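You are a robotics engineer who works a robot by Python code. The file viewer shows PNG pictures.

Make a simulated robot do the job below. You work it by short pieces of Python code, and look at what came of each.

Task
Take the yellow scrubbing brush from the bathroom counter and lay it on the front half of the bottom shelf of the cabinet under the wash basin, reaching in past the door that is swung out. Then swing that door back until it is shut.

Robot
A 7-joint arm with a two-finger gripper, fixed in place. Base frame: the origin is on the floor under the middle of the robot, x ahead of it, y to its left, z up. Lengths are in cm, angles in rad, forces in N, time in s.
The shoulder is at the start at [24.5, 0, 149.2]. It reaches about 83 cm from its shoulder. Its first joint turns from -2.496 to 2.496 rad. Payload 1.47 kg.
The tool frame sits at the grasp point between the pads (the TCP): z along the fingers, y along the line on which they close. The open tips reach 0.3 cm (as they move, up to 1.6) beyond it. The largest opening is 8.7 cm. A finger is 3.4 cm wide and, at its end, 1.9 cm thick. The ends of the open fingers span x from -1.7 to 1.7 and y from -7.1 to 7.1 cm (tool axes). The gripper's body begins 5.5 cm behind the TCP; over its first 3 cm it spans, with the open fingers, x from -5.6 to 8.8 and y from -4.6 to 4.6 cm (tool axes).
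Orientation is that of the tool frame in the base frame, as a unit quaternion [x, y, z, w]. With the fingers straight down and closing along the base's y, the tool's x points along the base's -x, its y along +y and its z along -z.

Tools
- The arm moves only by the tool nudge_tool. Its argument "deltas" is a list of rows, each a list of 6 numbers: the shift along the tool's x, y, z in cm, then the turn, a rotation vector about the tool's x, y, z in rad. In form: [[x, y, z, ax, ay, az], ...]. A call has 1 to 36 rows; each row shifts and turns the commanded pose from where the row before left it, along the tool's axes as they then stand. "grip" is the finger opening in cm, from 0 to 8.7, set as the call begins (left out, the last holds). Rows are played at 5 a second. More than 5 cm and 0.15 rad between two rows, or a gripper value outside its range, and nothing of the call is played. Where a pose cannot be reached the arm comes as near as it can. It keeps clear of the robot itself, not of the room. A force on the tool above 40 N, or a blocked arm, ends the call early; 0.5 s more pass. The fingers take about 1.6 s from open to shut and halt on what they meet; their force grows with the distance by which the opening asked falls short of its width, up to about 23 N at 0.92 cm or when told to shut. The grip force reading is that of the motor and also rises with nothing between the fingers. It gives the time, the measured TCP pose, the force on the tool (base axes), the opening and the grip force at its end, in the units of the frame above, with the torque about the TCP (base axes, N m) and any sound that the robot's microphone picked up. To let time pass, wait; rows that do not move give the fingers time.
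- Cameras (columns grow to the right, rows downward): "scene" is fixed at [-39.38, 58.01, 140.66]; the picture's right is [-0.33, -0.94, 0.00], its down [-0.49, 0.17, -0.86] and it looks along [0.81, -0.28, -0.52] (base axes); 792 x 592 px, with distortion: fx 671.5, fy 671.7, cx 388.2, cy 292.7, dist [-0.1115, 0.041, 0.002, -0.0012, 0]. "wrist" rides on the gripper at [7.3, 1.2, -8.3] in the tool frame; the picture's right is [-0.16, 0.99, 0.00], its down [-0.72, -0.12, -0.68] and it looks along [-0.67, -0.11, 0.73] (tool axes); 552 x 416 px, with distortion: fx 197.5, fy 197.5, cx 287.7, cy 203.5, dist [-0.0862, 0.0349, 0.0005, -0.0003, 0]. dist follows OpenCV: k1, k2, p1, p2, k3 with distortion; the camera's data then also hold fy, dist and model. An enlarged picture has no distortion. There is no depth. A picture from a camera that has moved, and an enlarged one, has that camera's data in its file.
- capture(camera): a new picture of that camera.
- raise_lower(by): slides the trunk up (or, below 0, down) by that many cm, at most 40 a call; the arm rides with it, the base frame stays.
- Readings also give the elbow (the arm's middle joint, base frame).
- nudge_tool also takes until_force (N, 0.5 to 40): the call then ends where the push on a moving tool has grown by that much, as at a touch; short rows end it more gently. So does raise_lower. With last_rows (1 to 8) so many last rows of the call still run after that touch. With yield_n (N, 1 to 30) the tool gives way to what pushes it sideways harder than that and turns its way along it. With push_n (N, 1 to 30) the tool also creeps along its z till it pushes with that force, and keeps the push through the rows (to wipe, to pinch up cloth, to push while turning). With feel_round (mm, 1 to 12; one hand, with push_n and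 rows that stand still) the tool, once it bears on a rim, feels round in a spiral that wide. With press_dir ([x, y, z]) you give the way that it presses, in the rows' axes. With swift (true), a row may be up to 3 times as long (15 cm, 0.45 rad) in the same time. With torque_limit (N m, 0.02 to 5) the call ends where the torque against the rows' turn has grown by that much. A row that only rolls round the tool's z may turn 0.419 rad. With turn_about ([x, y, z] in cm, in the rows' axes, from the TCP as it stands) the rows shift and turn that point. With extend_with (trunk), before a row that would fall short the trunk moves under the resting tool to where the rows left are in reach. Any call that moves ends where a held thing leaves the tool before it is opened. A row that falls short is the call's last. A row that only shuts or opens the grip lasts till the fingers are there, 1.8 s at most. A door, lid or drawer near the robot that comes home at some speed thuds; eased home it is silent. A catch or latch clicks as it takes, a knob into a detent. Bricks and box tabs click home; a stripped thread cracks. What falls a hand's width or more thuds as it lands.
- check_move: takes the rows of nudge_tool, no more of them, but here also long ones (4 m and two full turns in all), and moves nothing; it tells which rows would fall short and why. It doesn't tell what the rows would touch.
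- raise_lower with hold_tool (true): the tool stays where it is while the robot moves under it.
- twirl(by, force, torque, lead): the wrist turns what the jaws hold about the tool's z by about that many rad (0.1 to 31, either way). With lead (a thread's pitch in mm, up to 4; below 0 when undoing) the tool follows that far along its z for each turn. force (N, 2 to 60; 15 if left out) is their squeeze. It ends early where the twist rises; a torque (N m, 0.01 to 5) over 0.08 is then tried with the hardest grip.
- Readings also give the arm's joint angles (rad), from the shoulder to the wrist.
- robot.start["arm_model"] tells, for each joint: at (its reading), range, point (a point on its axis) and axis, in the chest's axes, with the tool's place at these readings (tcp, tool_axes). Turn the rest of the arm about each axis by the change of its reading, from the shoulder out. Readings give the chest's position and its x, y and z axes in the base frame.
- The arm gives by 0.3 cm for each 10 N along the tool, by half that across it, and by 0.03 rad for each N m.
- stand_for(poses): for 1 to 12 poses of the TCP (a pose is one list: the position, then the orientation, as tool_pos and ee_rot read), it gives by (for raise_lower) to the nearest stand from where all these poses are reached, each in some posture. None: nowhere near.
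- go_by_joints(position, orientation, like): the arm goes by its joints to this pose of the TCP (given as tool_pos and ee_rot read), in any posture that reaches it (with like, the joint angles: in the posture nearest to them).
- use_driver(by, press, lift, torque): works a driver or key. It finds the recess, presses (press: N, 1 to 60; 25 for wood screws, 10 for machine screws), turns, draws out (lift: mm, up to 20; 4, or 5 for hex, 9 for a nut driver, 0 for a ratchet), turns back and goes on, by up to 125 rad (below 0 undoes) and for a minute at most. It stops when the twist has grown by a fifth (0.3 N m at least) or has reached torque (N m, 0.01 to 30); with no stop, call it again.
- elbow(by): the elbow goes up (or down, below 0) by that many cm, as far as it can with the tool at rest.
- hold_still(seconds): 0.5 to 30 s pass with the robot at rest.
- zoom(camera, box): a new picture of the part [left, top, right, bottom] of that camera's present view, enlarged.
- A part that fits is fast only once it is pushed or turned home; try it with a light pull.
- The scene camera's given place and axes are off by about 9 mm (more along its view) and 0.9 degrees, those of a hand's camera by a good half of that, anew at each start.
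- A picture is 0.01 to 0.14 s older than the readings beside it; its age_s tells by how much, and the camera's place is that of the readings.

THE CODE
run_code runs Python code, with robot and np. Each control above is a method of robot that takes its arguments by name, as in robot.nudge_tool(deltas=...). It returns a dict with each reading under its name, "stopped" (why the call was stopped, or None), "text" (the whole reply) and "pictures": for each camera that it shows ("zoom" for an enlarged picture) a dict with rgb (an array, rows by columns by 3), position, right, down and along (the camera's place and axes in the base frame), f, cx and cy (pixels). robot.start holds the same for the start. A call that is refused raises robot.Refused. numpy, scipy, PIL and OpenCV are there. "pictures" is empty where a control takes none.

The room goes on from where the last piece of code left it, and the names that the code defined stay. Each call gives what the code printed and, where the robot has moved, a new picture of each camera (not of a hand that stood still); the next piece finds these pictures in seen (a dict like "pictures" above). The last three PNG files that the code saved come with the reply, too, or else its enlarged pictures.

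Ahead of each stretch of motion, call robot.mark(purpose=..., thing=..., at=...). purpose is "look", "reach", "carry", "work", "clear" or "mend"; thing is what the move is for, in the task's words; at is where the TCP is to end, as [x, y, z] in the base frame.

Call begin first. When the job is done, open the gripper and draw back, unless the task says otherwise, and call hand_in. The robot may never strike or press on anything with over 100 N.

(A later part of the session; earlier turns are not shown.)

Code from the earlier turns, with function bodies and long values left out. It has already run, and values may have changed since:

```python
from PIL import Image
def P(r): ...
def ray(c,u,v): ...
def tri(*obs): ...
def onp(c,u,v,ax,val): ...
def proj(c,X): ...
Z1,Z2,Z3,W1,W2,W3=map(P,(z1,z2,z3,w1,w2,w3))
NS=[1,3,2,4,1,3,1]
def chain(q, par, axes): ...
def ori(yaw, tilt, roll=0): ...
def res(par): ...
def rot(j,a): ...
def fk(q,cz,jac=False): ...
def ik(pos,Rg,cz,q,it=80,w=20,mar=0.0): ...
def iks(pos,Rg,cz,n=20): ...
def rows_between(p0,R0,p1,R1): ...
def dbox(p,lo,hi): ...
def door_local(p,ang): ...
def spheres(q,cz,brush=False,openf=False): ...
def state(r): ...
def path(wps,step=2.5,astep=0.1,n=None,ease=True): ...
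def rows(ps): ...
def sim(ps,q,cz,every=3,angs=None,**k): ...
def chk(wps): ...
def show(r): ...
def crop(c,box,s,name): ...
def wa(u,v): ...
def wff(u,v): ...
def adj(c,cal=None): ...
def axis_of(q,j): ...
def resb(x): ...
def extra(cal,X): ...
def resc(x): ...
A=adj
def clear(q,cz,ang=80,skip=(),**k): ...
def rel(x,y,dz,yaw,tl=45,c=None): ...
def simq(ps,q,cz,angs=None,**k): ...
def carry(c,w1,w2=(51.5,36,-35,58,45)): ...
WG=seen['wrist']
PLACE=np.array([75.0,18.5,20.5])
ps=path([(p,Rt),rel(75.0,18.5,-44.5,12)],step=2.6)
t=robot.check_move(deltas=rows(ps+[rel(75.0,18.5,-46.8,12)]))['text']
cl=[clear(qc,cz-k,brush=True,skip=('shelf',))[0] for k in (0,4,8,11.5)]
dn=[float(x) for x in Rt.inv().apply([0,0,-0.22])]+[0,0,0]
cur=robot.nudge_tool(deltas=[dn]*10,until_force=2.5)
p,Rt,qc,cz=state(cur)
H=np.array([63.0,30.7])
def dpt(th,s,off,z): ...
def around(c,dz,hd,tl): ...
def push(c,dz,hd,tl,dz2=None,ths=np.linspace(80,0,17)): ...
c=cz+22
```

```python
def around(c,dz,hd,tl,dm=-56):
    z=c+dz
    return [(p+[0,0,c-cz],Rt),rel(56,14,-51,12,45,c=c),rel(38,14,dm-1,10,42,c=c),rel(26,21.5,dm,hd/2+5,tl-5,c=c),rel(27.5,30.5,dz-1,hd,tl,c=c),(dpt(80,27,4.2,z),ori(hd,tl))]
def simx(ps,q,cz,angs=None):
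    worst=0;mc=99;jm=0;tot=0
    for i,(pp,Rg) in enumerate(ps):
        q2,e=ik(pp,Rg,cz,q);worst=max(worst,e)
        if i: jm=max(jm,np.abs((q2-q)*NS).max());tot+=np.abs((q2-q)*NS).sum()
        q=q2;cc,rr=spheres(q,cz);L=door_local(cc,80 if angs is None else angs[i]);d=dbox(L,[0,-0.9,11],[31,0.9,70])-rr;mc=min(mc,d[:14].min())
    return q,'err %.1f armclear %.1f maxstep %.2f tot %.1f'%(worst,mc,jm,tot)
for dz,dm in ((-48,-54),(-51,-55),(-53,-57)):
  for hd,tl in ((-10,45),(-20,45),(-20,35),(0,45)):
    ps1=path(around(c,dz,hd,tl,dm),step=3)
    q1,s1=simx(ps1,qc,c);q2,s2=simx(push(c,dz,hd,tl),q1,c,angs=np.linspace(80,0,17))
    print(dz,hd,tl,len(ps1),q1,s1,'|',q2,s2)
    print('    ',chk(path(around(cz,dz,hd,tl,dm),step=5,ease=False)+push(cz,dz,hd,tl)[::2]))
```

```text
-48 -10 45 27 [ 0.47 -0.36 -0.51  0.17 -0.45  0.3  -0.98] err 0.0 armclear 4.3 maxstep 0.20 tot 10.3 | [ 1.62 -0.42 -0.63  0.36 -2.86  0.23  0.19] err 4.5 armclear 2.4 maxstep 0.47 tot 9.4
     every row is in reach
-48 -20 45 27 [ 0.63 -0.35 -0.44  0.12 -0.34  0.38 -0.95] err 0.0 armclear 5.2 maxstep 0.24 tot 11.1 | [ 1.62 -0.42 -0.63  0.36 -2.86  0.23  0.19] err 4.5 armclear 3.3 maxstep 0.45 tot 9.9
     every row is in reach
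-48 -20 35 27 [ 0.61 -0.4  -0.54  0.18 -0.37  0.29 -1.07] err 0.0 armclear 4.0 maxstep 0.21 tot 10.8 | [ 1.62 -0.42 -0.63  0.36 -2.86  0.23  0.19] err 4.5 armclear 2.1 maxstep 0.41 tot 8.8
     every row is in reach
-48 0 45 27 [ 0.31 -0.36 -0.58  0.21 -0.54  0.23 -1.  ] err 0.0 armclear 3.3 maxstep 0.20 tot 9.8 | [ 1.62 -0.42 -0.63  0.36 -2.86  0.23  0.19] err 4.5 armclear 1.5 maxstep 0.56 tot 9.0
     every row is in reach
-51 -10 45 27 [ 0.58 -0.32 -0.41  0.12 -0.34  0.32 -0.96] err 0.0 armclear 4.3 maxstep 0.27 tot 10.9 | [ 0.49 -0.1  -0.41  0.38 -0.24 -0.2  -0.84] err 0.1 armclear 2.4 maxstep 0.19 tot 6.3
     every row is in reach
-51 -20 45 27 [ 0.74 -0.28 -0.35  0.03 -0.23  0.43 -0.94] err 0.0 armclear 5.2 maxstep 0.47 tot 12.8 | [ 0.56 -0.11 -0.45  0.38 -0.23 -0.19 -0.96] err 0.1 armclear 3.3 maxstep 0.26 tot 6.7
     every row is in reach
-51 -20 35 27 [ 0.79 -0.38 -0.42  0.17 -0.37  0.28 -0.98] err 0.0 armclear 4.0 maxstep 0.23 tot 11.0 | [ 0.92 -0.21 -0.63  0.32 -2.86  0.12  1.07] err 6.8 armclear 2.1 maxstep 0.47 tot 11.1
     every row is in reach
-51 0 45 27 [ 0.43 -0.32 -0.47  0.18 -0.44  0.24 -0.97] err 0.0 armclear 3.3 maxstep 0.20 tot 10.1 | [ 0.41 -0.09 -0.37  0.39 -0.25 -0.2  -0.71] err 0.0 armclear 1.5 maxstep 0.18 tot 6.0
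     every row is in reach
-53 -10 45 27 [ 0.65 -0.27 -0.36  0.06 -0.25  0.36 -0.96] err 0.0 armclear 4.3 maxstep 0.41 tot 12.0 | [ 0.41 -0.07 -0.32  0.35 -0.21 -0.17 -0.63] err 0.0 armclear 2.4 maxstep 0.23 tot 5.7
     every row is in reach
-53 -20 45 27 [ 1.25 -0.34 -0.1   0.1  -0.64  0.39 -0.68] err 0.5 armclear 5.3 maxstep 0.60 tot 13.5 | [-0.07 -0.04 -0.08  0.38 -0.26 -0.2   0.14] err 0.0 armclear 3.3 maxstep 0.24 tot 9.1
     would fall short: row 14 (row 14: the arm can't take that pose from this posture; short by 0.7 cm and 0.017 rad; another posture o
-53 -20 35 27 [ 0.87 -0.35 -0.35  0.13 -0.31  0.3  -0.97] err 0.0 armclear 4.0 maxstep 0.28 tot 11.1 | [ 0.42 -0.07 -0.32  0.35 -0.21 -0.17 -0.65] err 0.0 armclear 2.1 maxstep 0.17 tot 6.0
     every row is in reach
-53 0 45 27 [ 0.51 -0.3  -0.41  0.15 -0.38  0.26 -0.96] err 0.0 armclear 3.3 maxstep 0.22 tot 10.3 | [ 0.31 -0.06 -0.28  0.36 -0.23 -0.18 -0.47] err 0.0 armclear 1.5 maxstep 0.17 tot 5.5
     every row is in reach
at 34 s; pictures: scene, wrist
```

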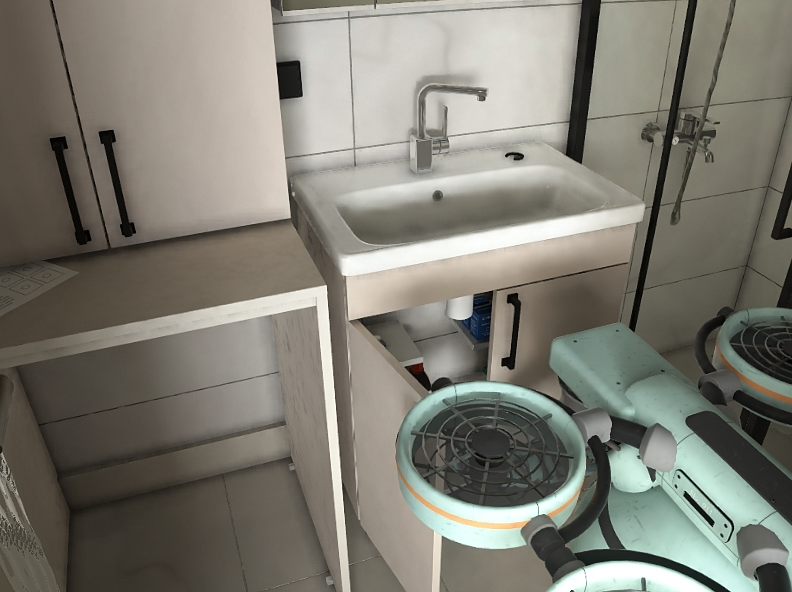

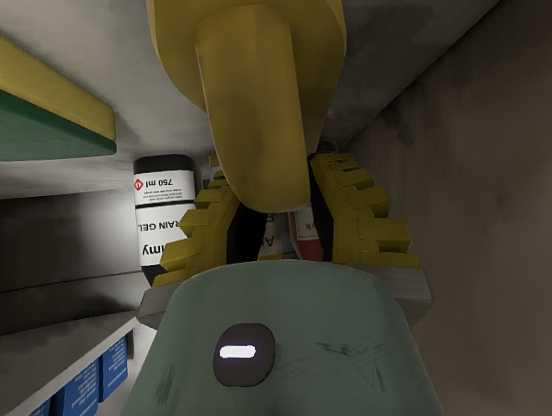

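```python
robot.mark(purpose='clear',thing='yellow scrubbing brush',at=[50.0,14.0,29.5])
cur=robot.nudge_tool(deltas=[[0]*6],grip=4.8);show(cur)
assert cur['opening']>4.2
WI=robot.capture(camera='wrist')['pictures']['wrist'];Image.fromarray(WI['rgb']).save('released.png')
cur=robot.raise_lower(by=14);show(cur)
assert cur['stopped'] is None
p,Rt,qc,cz=state(cur)
ps=path([(p,Rt),rel(50,14,-51.5,12)],step=3.2)
s=simq(ps,qc,cz);t=robot.check_move(deltas=rows(ps))['text'];print(s,t)
assert t.startswith('every')
cur=robot.nudge_tool(deltas=rows(ps));show(cur)
wj=robot.zoom(camera='wrist',box=[170,60,380,220]);WJ=P(wj)
```

```text
{'stopped': None, 't': 35.0, 'tool_pos': [75.1, 18.49, 20.49], 'ee_rot': [-0.096, 0.918, 0.041, 0.383], 'force': [0.0, 0.3, -0.2], 'wrist_torque': [-0.02, -0.01, 0.01], 'opening': 5.05, 'grip_force': 4.0, 'joint angles': [0.073, 0.223, -0.279, 0.131, -0.737, -0.18, 0.405], 'elbow': [46.47, 9.01, 40.89], 'chest position': [0.05, 0.03, 66.44]}
mean force [0.03, -0.07, -0.11]
joints allow a turn about the tool's z of [2.618, -5.934]
{'stopped': None, 't': 37.2, 'tool_pos': [75.02, 18.5, 34.4], 'ee_rot': [-0.097, 0.918, 0.042, 0.383], 'force': [-1.1, -0.1, 0.0], 'wrist_torque': [0.01, -0.03, 0.01], 'opening': 5.05, 'grip_force': 3.8, 'joint angles': [0.042, 0.223, -0.26, 0.133, -0.705, -0.18, 0.4], 'elbow': [46.45, 9.53, 54.57], 'chest position': [0.01, -0.04, 80.75]}
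(array([-0.18, -0.16, -0.37,  0.44, -0.42, -0.15, -0.37]), np.float64(0.02), ((6.0, 8), 'door')) every row is in reach
{'stopped': None, 't': 39.8, 'tool_pos': [50.13, 14.04, 29.4], 'ee_rot': [-0.094, 0.92, 0.038, 0.38], 'force': [0.3, 0.7, 0.3], 'wrist_torque': [0.01, 0.0, 0.0], 'opening': 5.05, 'grip_force': 3.8, 'joint angles': [-0.19, -0.164, -0.382, 0.447, -0.44, -0.159, -0.354], 'elbow': [20.5, 10.3, 50.62], 'chest position': [-0.02, 0.0, 80.37]}
joints allow a turn about the tool's z of [0.349, -5.236]
at 40 s; pictures: scene, wrist, released.png
```

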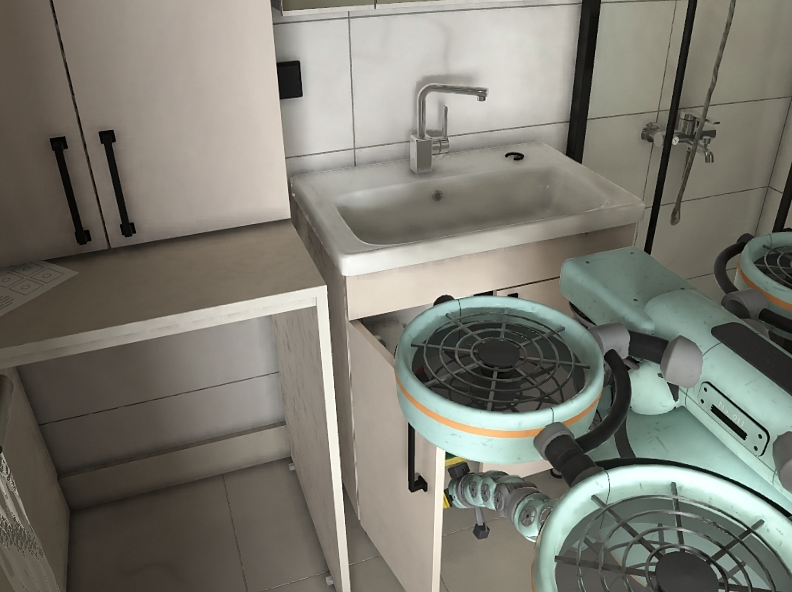

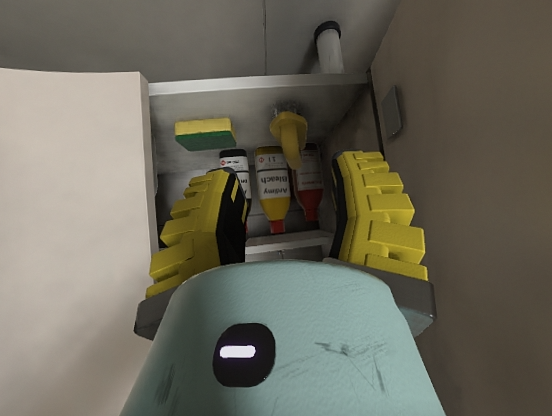

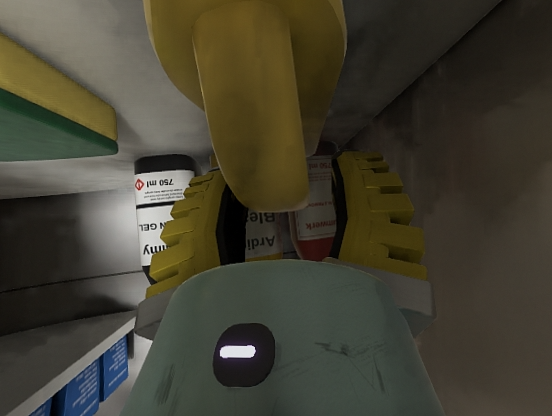

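```python
WK=seen['wrist']
Image.fromarray(WJ['rgb']).resize((1104,834),Image.BICUBIC).save('placed.png')
print('nearest bristles',onp(A(WK),286,103,2,13.2),'tip',onp(A(WK),286,112,2,15.7),'sponge',onp(A(WK),175,137,2,15.9))
p,Rt,qc,cz=state(cur)
HD=-17;ZP=cz-51.5
w=[(p,Rt),rel(37,14.5,-56,9,43),rel(26,21.5,-55.3,-3,41),rel(27.3,30.5,-52.5,HD+2,45),(dpt(80,27,4.4,ZP),ori(HD,45))]
ps1=path(w,step=2.8)
q1=sim(ps1,qc,cz,every=1)
ths=np.linspace(80,0,17)
ps2=push(cz,-51.5,HD,45,-53)
q2=sim(ps2,q1,cz,every=2,angs=ths)
print(robot.check_move(deltas=rows(ps1+ps2[::2]))['text'])
```

```text
nearest bristles [68.41 17.38 13.2 ] tip [66.53 16.94 15.7 ] sponge [71.42 -1.06 15.9 ]
0 [50.13 14.04 29.4 ] [-0.19 -0.16 -0.39  0.45 -0.45 -0.16 -0.36] 0.0 elb [20.63 10.35 50.33] [((8.1, 14), 'door'), ((10.7, 11), 'handle')]
1 [49.31 13.99 28.99] [-0.19 -0.17 -0.39  0.45 -0.45 -0.15 -0.35] 0.0 elb [20.   10.3  50.35] [((7.9, 14), 'door'), ((10.8, 11), 'handle')]
2 [47.61 13.9  28.15] [-0.19 -0.19 -0.39  0.44 -0.45 -0.13 -0.35] 0.0 elb [18.76 10.16 50.39] [((7.7, 14), 'door'), ((11.3, 11), 'handle')]
3 [45.24 13.83 27.04] [-0.18 -0.2  -0.39  0.43 -0.45 -0.1  -0.34] 0.0 elb [17.1  10.01 50.49] [((7.3, 14), 'door'), ((12.1, 11), 'handle')]
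4 [42.82 13.85 26.03] [-0.17 -0.22 -0.39  0.42 -0.45 -0.07 -0.33] 0.0 elb [15.52  9.97 50.68] [((6.8, 14), 'door'), ((13.1, 11), 'handle')]
5 [40.33 14.01 25.17] [-0.15 -0.24 -0.39  0.4  -0.46 -0.04 -0.33] 0.0 elb [14.01 10.08 51.  ] [((6.2, 14), 'door'), ((14.0, 12), 'handle')]
6 [37.76 14.36 24.51] [-0.12 -0.26 -0.39  0.39 -0.46 -0.01 -0.33] 0.0 elb [12.53 10.38 51.47] [((5.6, 14), 'door'), ((15.0, 12), 'handle')]
7 [35.09 14.94 24.11] [-0.06 -0.28 -0.39  0.37 -0.48  0.03 -0.35] 0.0 elb [11.19 11.38 52.26] [((5.4, 14), 'door'), ((15.9, 12), 'handle')]
8 [32.43 15.82 23.95] [ 0.01 -0.31 -0.39  0.35 -0.49  0.08 -0.38] 0.0 elb [10.03 12.71 53.19] [((5.1, 16), 'door'), ((16.8, 12), 'handle')]
9 [29.96 17.06 24.05] [ 0.1  -0.33 -0.38  0.32 -0.5   0.12 -0.41] 0.0 elb [ 9.1  14.19 54.14] [((4.9, 16), 'door'), ((17.6, 12), 'handle')]
10 [27.86 18.72 24.36] [ 0.19 -0.35 -0.37  0.3  -0.49  0.16 -0.45] 0.0 elb [ 8.51 15.84 55.07] [((4.8, 17), 'door'), ((18.1, 12), 'handle')]
11 [26.29 20.86 24.9 ] [ 0.29 -0.36 -0.36  0.27 -0.47  0.2  -0.51] 0.0 elb [ 8.39 17.69 55.95] [((4.9, 17), 'door'), ((18.2, 14), 'handle')]
12 [25.44 23.51 25.63] [ 0.41 -0.36 -0.32  0.23 -0.44  0.25 -0.57] 0.0 elb [ 8.79 19.7  56.42] [((5.1, 17), 'door'), ((17.8, 14), 'handle')]
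13 [25.35 26.36 26.46] [ 0.54 -0.35 -0.28  0.17 -0.4   0.32 -0.64] 0.0 elb [ 9.8  21.51 56.43] [((5.0, 17), 'door'), ((17.0, 14), 'handle')]
14 [26.04 28.9  27.27] [ 0.68 -0.33 -0.24  0.1  -0.37  0.39 -0.71] 0.0 elb [11.48 22.85 55.9 ] [((5.2, 17), 'door'), ((15.9, 14), 'handle')]
15 [27.51 30.65 27.94] [ 0.83 -0.3  -0.19  0.02 -0.38  0.46 -0.76] 0.0 elb [13.72 23.58 54.94] [((5.1, 17), 'door'), ((14.5, 7), 'handle')]
16 [29.71 31.3  28.38] [ 0.85 -0.3  -0.21  0.03 -0.39  0.45 -0.8 ] 0.0 elb [15.06 24.24 55.23] [((4.4, 17), 'door'), ((13.2, 8), 'handle')]
17 [32.42 31.15 28.66] [ 0.83 -0.31 -0.26  0.05 -0.38  0.41 -0.85] 0.0 elb [16.35 24.68 55.72] [((3.4, 16), 'door'), ((11.6, 13), 'handle')]
18 [34.55 30.76 28.81] [ 0.81 -0.31 -0.3   0.07 -0.37  0.39 -0.87] 0.0 elb [17.4  24.87 56.05] [((2.6, 16), 'door'), ((9.9, 12), 'handle')]
19 [35.61 30.54 28.87] [ 0.81 -0.32 -0.32  0.08 -0.38  0.38 -0.89] 0.0 elb [17.98 24.94 56.17] [((2.3, 16), 'door'), ((9.0, 12), 'handle')]
0 [36.47 28.56 28.87] [ 0.7  -0.33 -0.38  0.13 -0.38  0.33 -0.87] 0.0 elb [17.65 24.48 56.85] [((0.2, 16), 'door'), ((7.7, 12), 'handle')]
2 [37.24 23.99 28.68] [ 0.48 -0.34 -0.48  0.23 -0.44  0.24 -0.8 ] 0.0 elb [16.6  22.49 57.5 ] [((0.3, 17), 'door'), ((7.7, 12), 'handle')]
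4 [38.8  19.62 28.5 ] [ 0.3  -0.33 -0.56  0.3  -0.48  0.16 -0.74] 0.0 elb [16.5  20.16 57.24] [((0.2, 17), 'door'), ((7.8, 12), 'handle')]
6 [41.09 15.58 28.31] [ 0.17 -0.31 -0.58  0.35 -0.49  0.08 -0.68] 0.0 elb [17.04 17.88 56.23] [((0.2, 17), 'door'), ((8.0, 12), 'handle')]
8 [44.05 12.01 28.12] [ 0.11 -0.27 -0.55  0.4  -0.45  0.   -0.62] 0.0 elb [18.18 15.77 54.49] [((0.1, 17), 'door'), ((8.2, 12), 'handle')]
10 [47.58  9.   27.93] [ 0.12 -0.23 -0.47  0.42 -0.39 -0.07 -0.56] 0.0 elb [20.09 13.67 52.23] [((-0.0, 17), 'door'), ((8.5, 12), 'handle')]
12 [51.59  6.65 27.75] [ 0.18 -0.18 -0.38  0.43 -0.32 -0.13 -0.52] 0.0 elb [22.94 11.45 50.06] [((-0.1, 17), 'door'), ((8.8, 12), 'handle')]
14 [55.94  5.04 27.56] [ 0.25 -0.12 -0.31  0.4  -0.25 -0.16 -0.49] 0.0 elb [26.61  9.32 48.56] [((-0.3, 17), 'door'), ((6.9, 17), 'rdoor')]
16 [60.5   4.2  27.37] [ 0.31 -0.06 -0.28  0.36 -0.23 -0.18 -0.47] 0.0 elb [30.85  7.48 47.88] [((-0.4, 17), 'door'), ((3.4, 17), 'rdoor')]
every row is in reach
at 40 s; pictures: scene, wrist, placed.png
```

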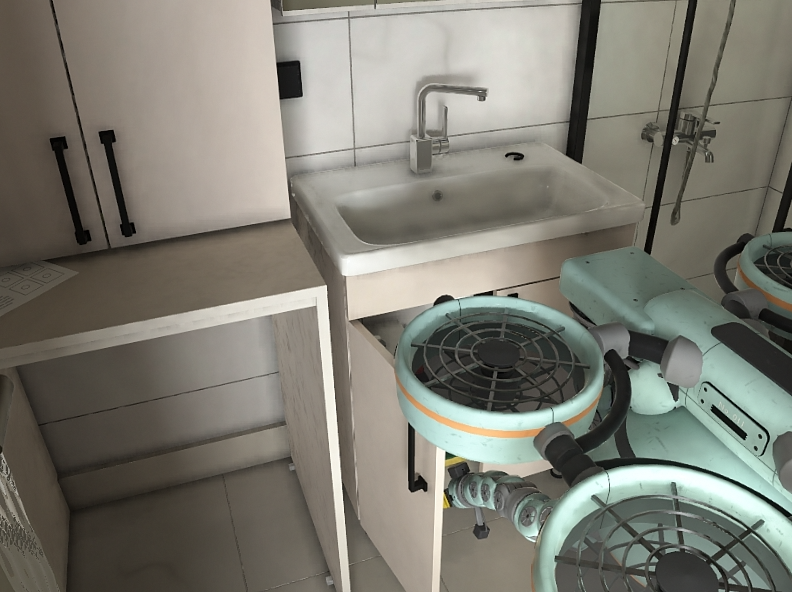

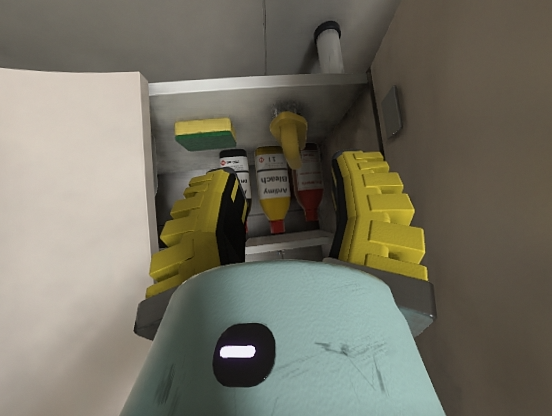

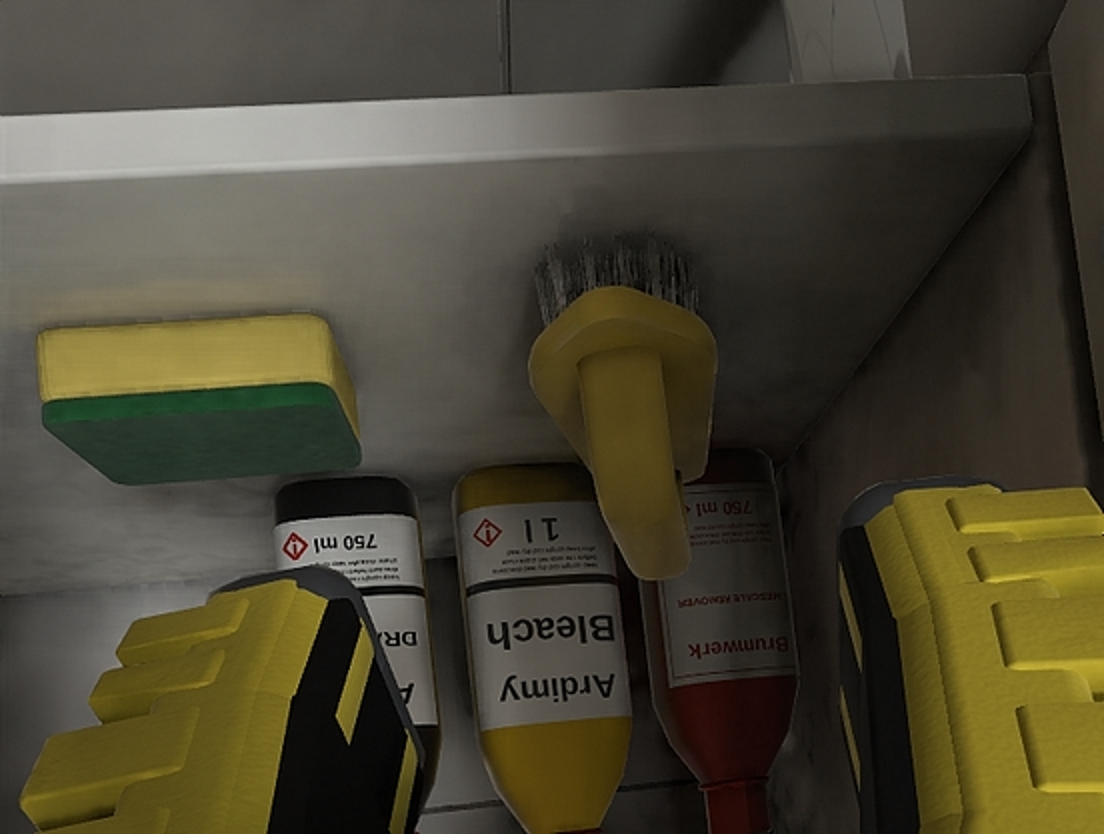

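```python
robot.mark(purpose='reach',thing='cabinet door that is swung out',at=[float(x) for x in ps1[-1][0]])
cur=robot.nudge_tool(deltas=rows(ps1),grip=0);show(cur)
```

```text
{'stopped': None, 't': 45.9, 'tool_pos': [35.53, 30.47, 28.93], 'ee_rot': [0.133, 0.914, -0.055, 0.38], 'force': [1.2, -0.6, -0.5], 'wrist_torque': [0.01, 0.01, 0.0], 'opening': 0.03, 'grip_force': 16.0, 'joint angles': [-1.3, 0.173, -0.236, 0.159, -1.138, -0.536, 2.1], 'elbow': [20.39, 20.42, 51.85], 'chest position': [-0.02, -0.01, 80.42]}
joints allow a turn about the tool's z of [0.873, -5.585]
at 46 s; pictures: scene, wrist
```

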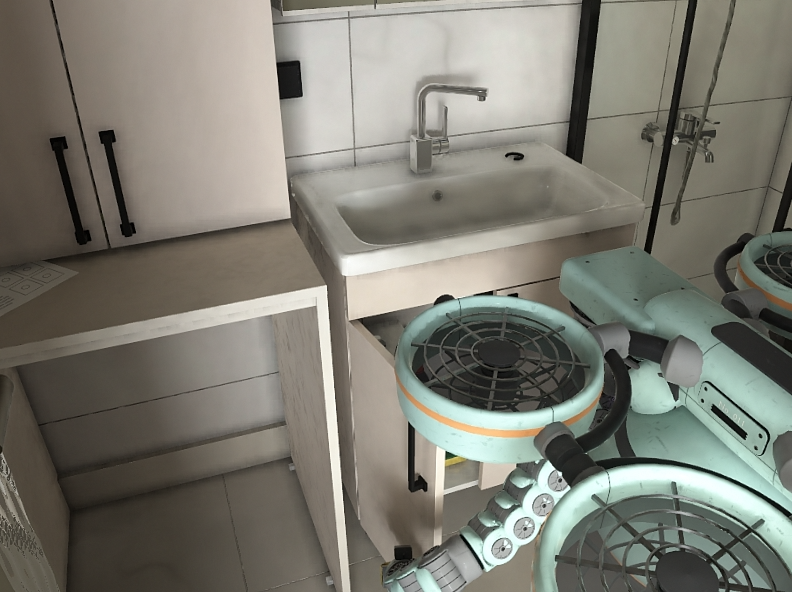

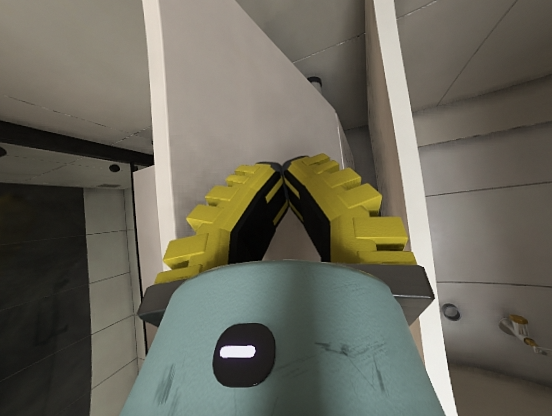

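```python
WL=seen['wrist']
p,Rt,qc,cz=state(cur)
o,d=ray(A(WL),169,150);print('door edge at x=32.4 ->',o+d*(32.4-o[0])/d[0])
ths=np.array([82.8,81.2,79.4,77,73.5,69.5,65,60.5,56,51.5,47,42.5,38,33.5,29,25,21,17.5,14.5,12,9.8,8,6.5,5.3,4.4])
def dpose(th): 
    f=min(th,80)/80
    return (dpt(th,26.6+0.4*max(0,(th-70)/14),2.2,ZP-1.5*(1-f)),ori(HD*min(1,f*1.5),45))
ps2=[(p,Rt)]+[dpose(th) for th in ths]
q2=sim(ps2,qc,cz,every=2,angs=np.minimum(np.r_[80,ths],80)-0.0)
print(simx(ps2,qc,cz,angs=np.minimum(np.r_[80,ths],80)))
print(robot.check_move(deltas=rows(ps2+[dpose(-2)]))['text'])
```

```text
door edge at x=32.4 -> [32.4  25.19 25.78]
0 [35.53 30.47 28.93] [-1.3   0.17 -0.24  0.16 -1.14 -0.54  2.08] 0.0 elb [20.48 20.38 51.5 ] [((2.2, 16), 'door'), ((8.8, 8), 'handle')]
2 [36.03 28.95 28.87] [-1.3   0.13 -0.24  0.21 -1.18 -0.54  2.01] 0.0 elb [20.15 18.62 50.68] [((0.6, 16), 'door'), ((8.2, 12), 'handle')]
4 [36.35 27.01 28.81] [-1.31  0.1  -0.24  0.25 -1.22 -0.54  1.94] 0.0 elb [19.58 16.47 49.88] [((0.1, 16), 'door'), ((7.9, 12), 'handle')]
6 [37.24 23.63 28.67] [-1.32  0.04 -0.24  0.31 -1.25 -0.53  1.84] 0.0 elb [19.05 13.08 48.9 ] [((0.2, 17), 'door'), ((7.8, 12), 'handle')]
8 [38.67 19.69 28.5 ] [-1.32 -0.02 -0.23  0.36 -1.25 -0.51  1.74] 0.0 elb [18.92  9.44 48.17] [((0.2, 17), 'door'), ((7.9, 12), 'handle')]
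10 [40.69 16.02 28.34] [-1.28 -0.06 -0.21  0.41 -1.21 -0.48  1.65] 0.0 elb [19.36  6.2  47.69] [((0.1, 17), 'door'), ((8.1, 12), 'handle')]
12 [43.26 12.71 28.17] [-1.19 -0.11 -0.16  0.44 -1.11 -0.44  1.53] 0.0 elb [20.24  2.98 47.32] [((0.0, 17), 'door'), ((8.2, 12), 'handle')]
14 [46.32  9.84 28.  ] [-1.05 -0.14 -0.08  0.46 -0.94 -0.4   1.4 ] 0.0 elb [21.74  0.39 47.02] [((-0.1, 17), 'door'), ((8.5, 12), 'handle')]
16 [49.58  7.61 27.84] [-0.89 -0.14  0.02  0.46 -0.73 -0.36  1.29] 0.0 elb [23.84 -1.56 46.87] [((-0.2, 17), 'door'), ((8.7, 12), 'handle')]
18 [52.71  6.05 27.7 ] [-0.77 -0.13  0.11  0.45 -0.53 -0.33  1.21] 0.0 elb [26.22 -2.91 46.95] [((-0.2, 17), 'door'), ((8.9, 12), 'handle')]
20 [55.12  5.18 27.6 ] [-0.71 -0.11  0.17  0.43 -0.39 -0.3   1.15] 0.0 elb [28.22 -3.63 47.14] [((-0.3, 17), 'door'), ((7.6, 17), 'rdoor')]
22 [56.92  4.69 27.52] [-0.69 -0.1   0.21  0.41 -0.3  -0.29  1.11] 0.0 elb [29.76 -3.99 47.34] [((-0.4, 17), 'door'), ((5.9, 17), 'rdoor')]
24 [58.15  4.44 27.47] [-0.69 -0.09  0.23  0.4  -0.24 -0.27  1.08] 0.0 elb [30.84 -4.14 47.49] [((-0.4, 17), 'door'), ((4.9, 17), 'rdoor')]
25 [58.57  4.36 27.45] [-0.69 -0.08  0.24  0.39 -0.23 -0.27  1.08] 0.0 elb [31.19 -4.17 47.54] [((-0.4, 17), 'door'), ((4.5, 17), 'rdoor')]
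(array([-0.69, -0.08,  0.24,  0.39, -0.23, -0.27,  1.08]), 'err 0.0 armclear 3.1 maxstep 0.12 tot 7.2')
every row is in reach
at 46 s; pictures: scene, wrist
```

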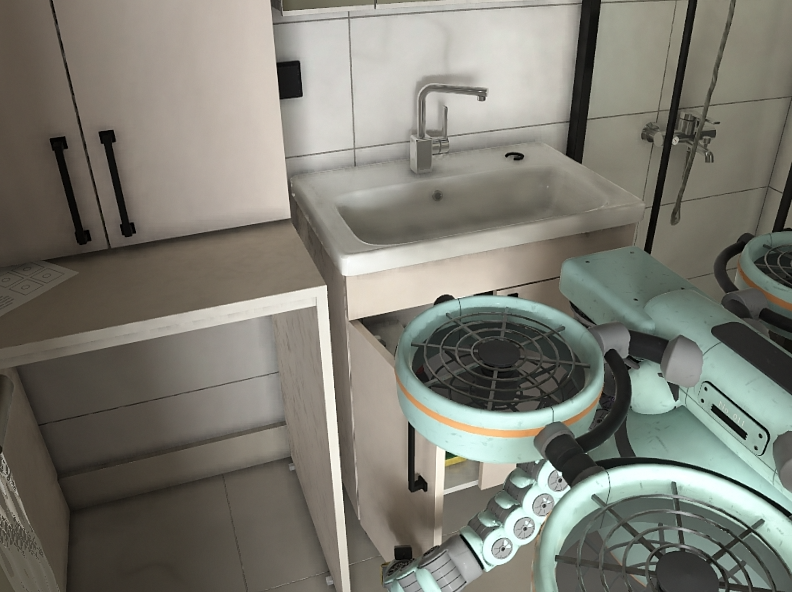

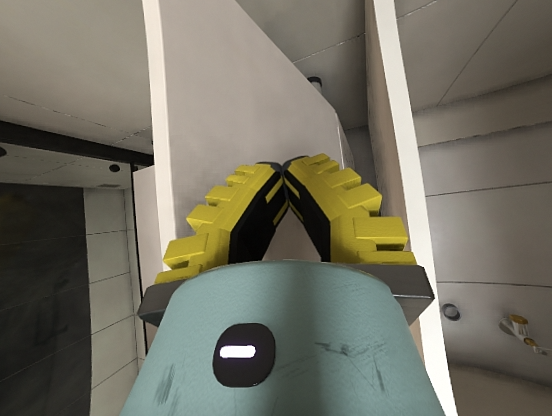

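```python
robot.mark(purpose='work',thing='cabinet door that is swung out',at=[float(x) for x in dpose(0)[0]])
cur=robot.nudge_tool(deltas=rows(ps2));show(cur);print(cur['text'])
wm=robot.zoom(camera='wrist',box=[130,0,330,150]);WM=P(wm);Image.fromarray(WM['rgb']).save('door.png')
```

```text
{'stopped': None, 't': 51.3, 'tool_pos': [58.51, 4.35, 27.27], 'ee_rot': [0.015, 0.924, -0.005, 0.382], 'force': [0.1, -0.1, -0.4], 'wrist_torque': [-0.03, -0.01, 0.03], 'opening': 0.03, 'grip_force': 16.5, 'joint angles': [-0.73, -0.087, 0.25, 0.389, -0.225, -0.271, 1.14], 'elbow': [31.36, -4.41, 47.83], 'chest position': [-0.02, -0.01, 80.42]}
joints allow a turn about the tool's z of [5.76, -5.76]
heard click
t: 51.3
tool_pos: [58.51, 4.35, 27.27]
ee_rot: [0.015, 0.924, -0.005, 0.382]
force: [0.1, -0.1, -0.4]
wrist_torque: [-0.03, -0.01, 0.03]
opening: 0.03
grip_force: 16.5
joint angles: [-0.73, -0.087, 0.25, 0.389, -0.225, -0.271, 1.14]
elbow: [31.36, -4.41, 47.83]
joints allow a turn about the tool's z of: [5.76, -5.76]
trunk travel left (down, up): [-18.0, 106.0]
chest position: [-0.02, -0.01, 80.42]
chest axes: [[1.0, 0.0, 0.0001], [0.0, 1.0, -0.0001], [-0.0001, 0.0001, 1.0]]
heard: click
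at 51 s; pictures: scene, wrist, door.png
```

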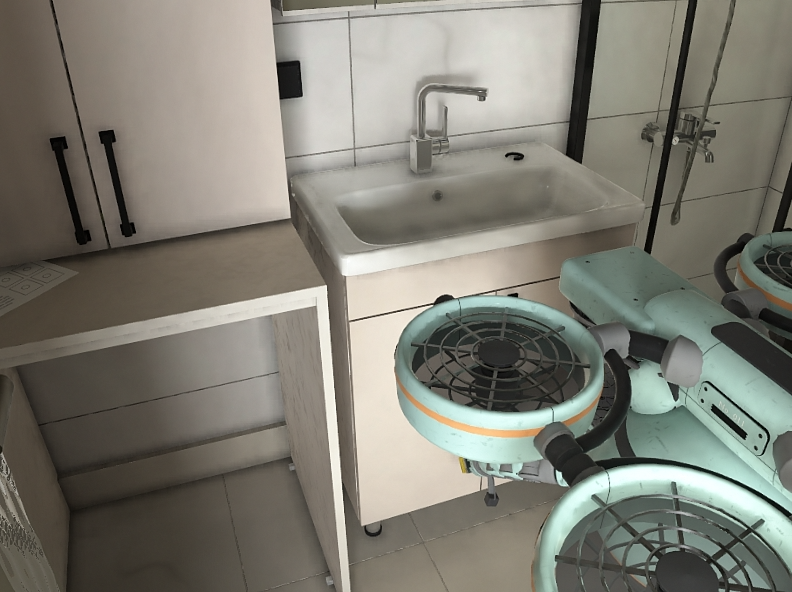

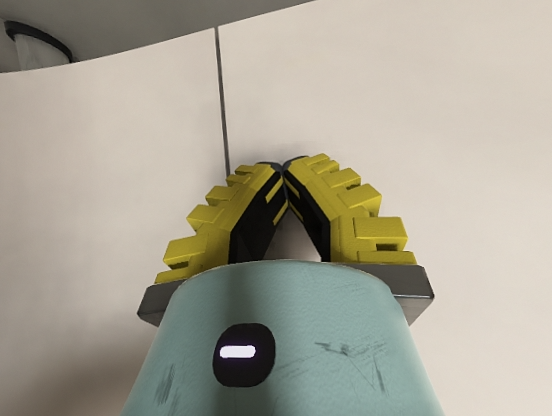

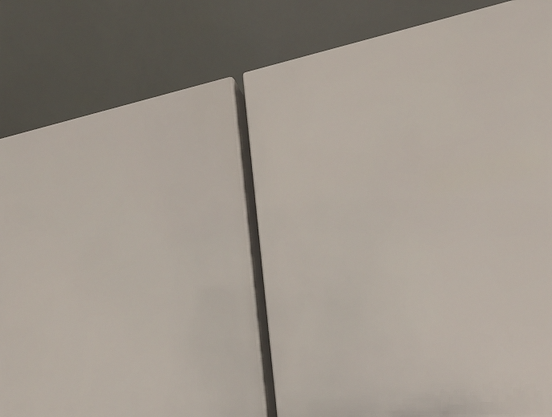

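```python
E=[onp(A(WM),u,v,2,11.3) for u,v in [(0,139),(233,77),(244,73),(512,0)]];print(E)
assert abs(E[1][0]-E[2][0])<0.3
p,Rt,qc,cz=state(cur)
ps3=path([(p,Rt),(np.array([46.5,4.0,26.0]),ori(0,45))],step=2.6)
t=robot.check_move(deltas=rows(ps3))['text'];print(t,simq(ps3,qc,cz,angs=[0]*len(ps3),openf=True))
assert t.startswith('every')
robot.mark(purpose='clear',thing='cabinet door',at=[46.5,4.0,26.0])
cur=robot.nudge_tool(deltas=rows(ps3),grip=8.7);show(cur)
f1=robot.zoom(camera='scene',box=[320,250,560,400]);f2=robot.zoom(camera='wrist',box=[150,30,400,170])
print([onp(A(P(f2)),276,100,2,11.3)])
```

```text
[array([62.4 , -9.49, 11.3 ]), array([62.41, -0.84, 11.3 ]), array([62.38, -0.45, 11.3 ]), array([62.35,  8.1 , 11.3 ])]
every row is in reach (array([-0.81, -0.2 ,  0.06,  0.46, -0.71, -0.27,  1.3 ]), np.float64(0.02), ((1.6, 17), 'door'))
{'stopped': None, 't': 53.2, 'tool_pos': [46.46, 3.94, 26.05], 'ee_rot': [-0.002, 0.925, 0.002, 0.381], 'force': [-0.3, -0.4, -0.4], 'wrist_torque': [0.01, -0.03, 0.02], 'opening': 8.67, 'grip_force': 0.0, 'joint angles': [-0.803, -0.208, 0.054, 0.461, -0.709, -0.269, 1.281], 'elbow': [21.15, -6.35, 47.5], 'chest position': [-0.04, -0.02, 80.33]}
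joints allow a turn about the tool's z of [0.0, -5.76]
[array([53.01,  3.76, 11.3 ])]
at 53 s; pictures: scene, wrist, 141_zoom.png, 142_zoom.png
```

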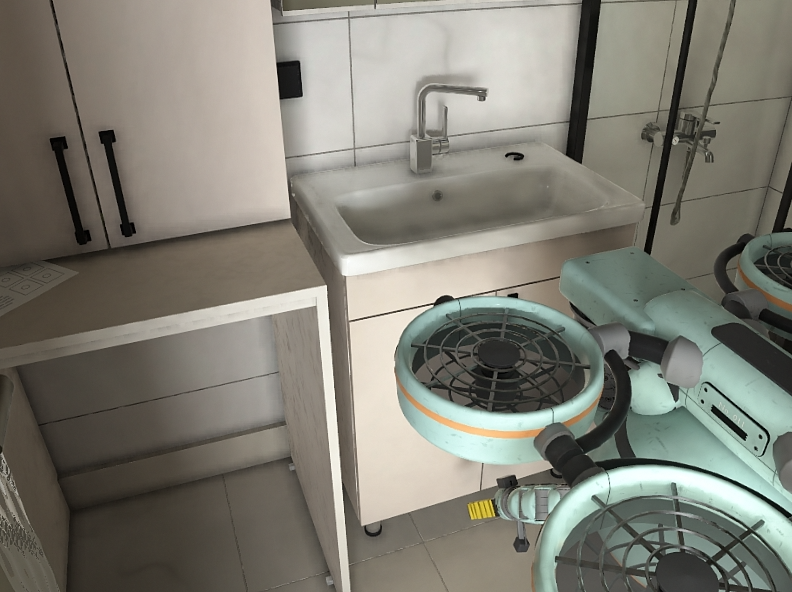

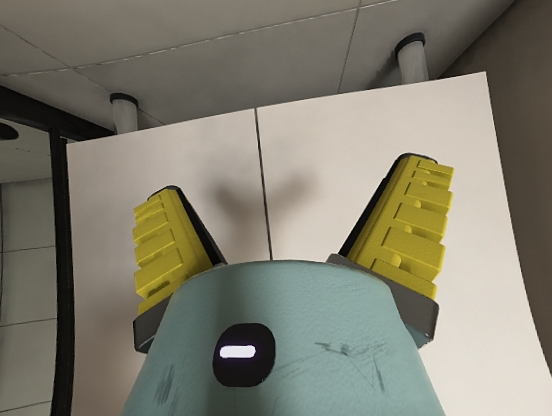

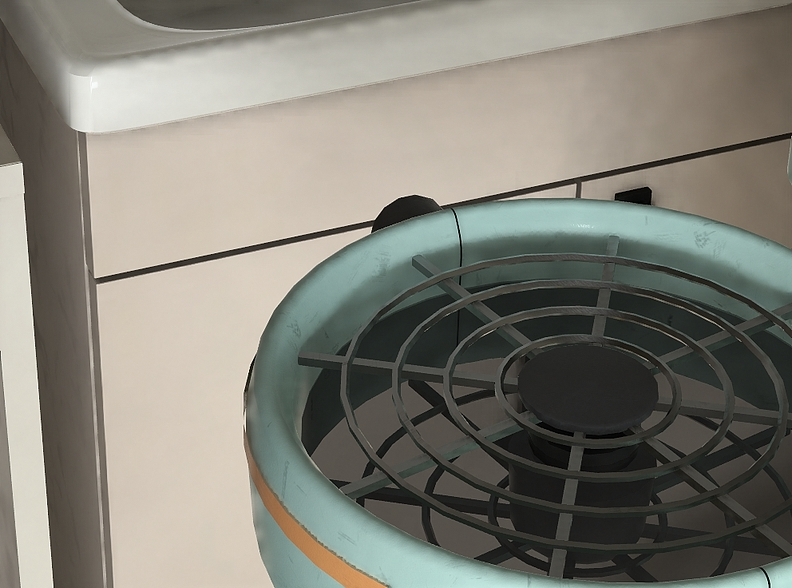

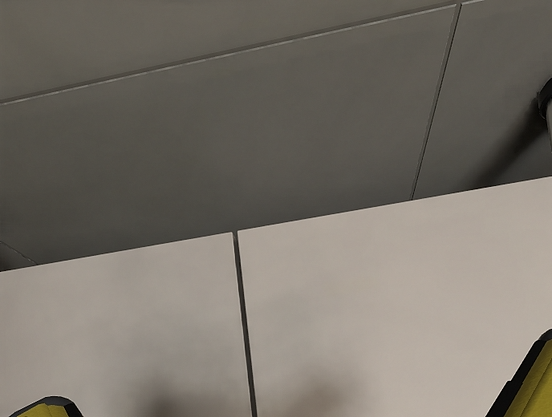

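Request:
hand_in()

```text
Handed in.
```

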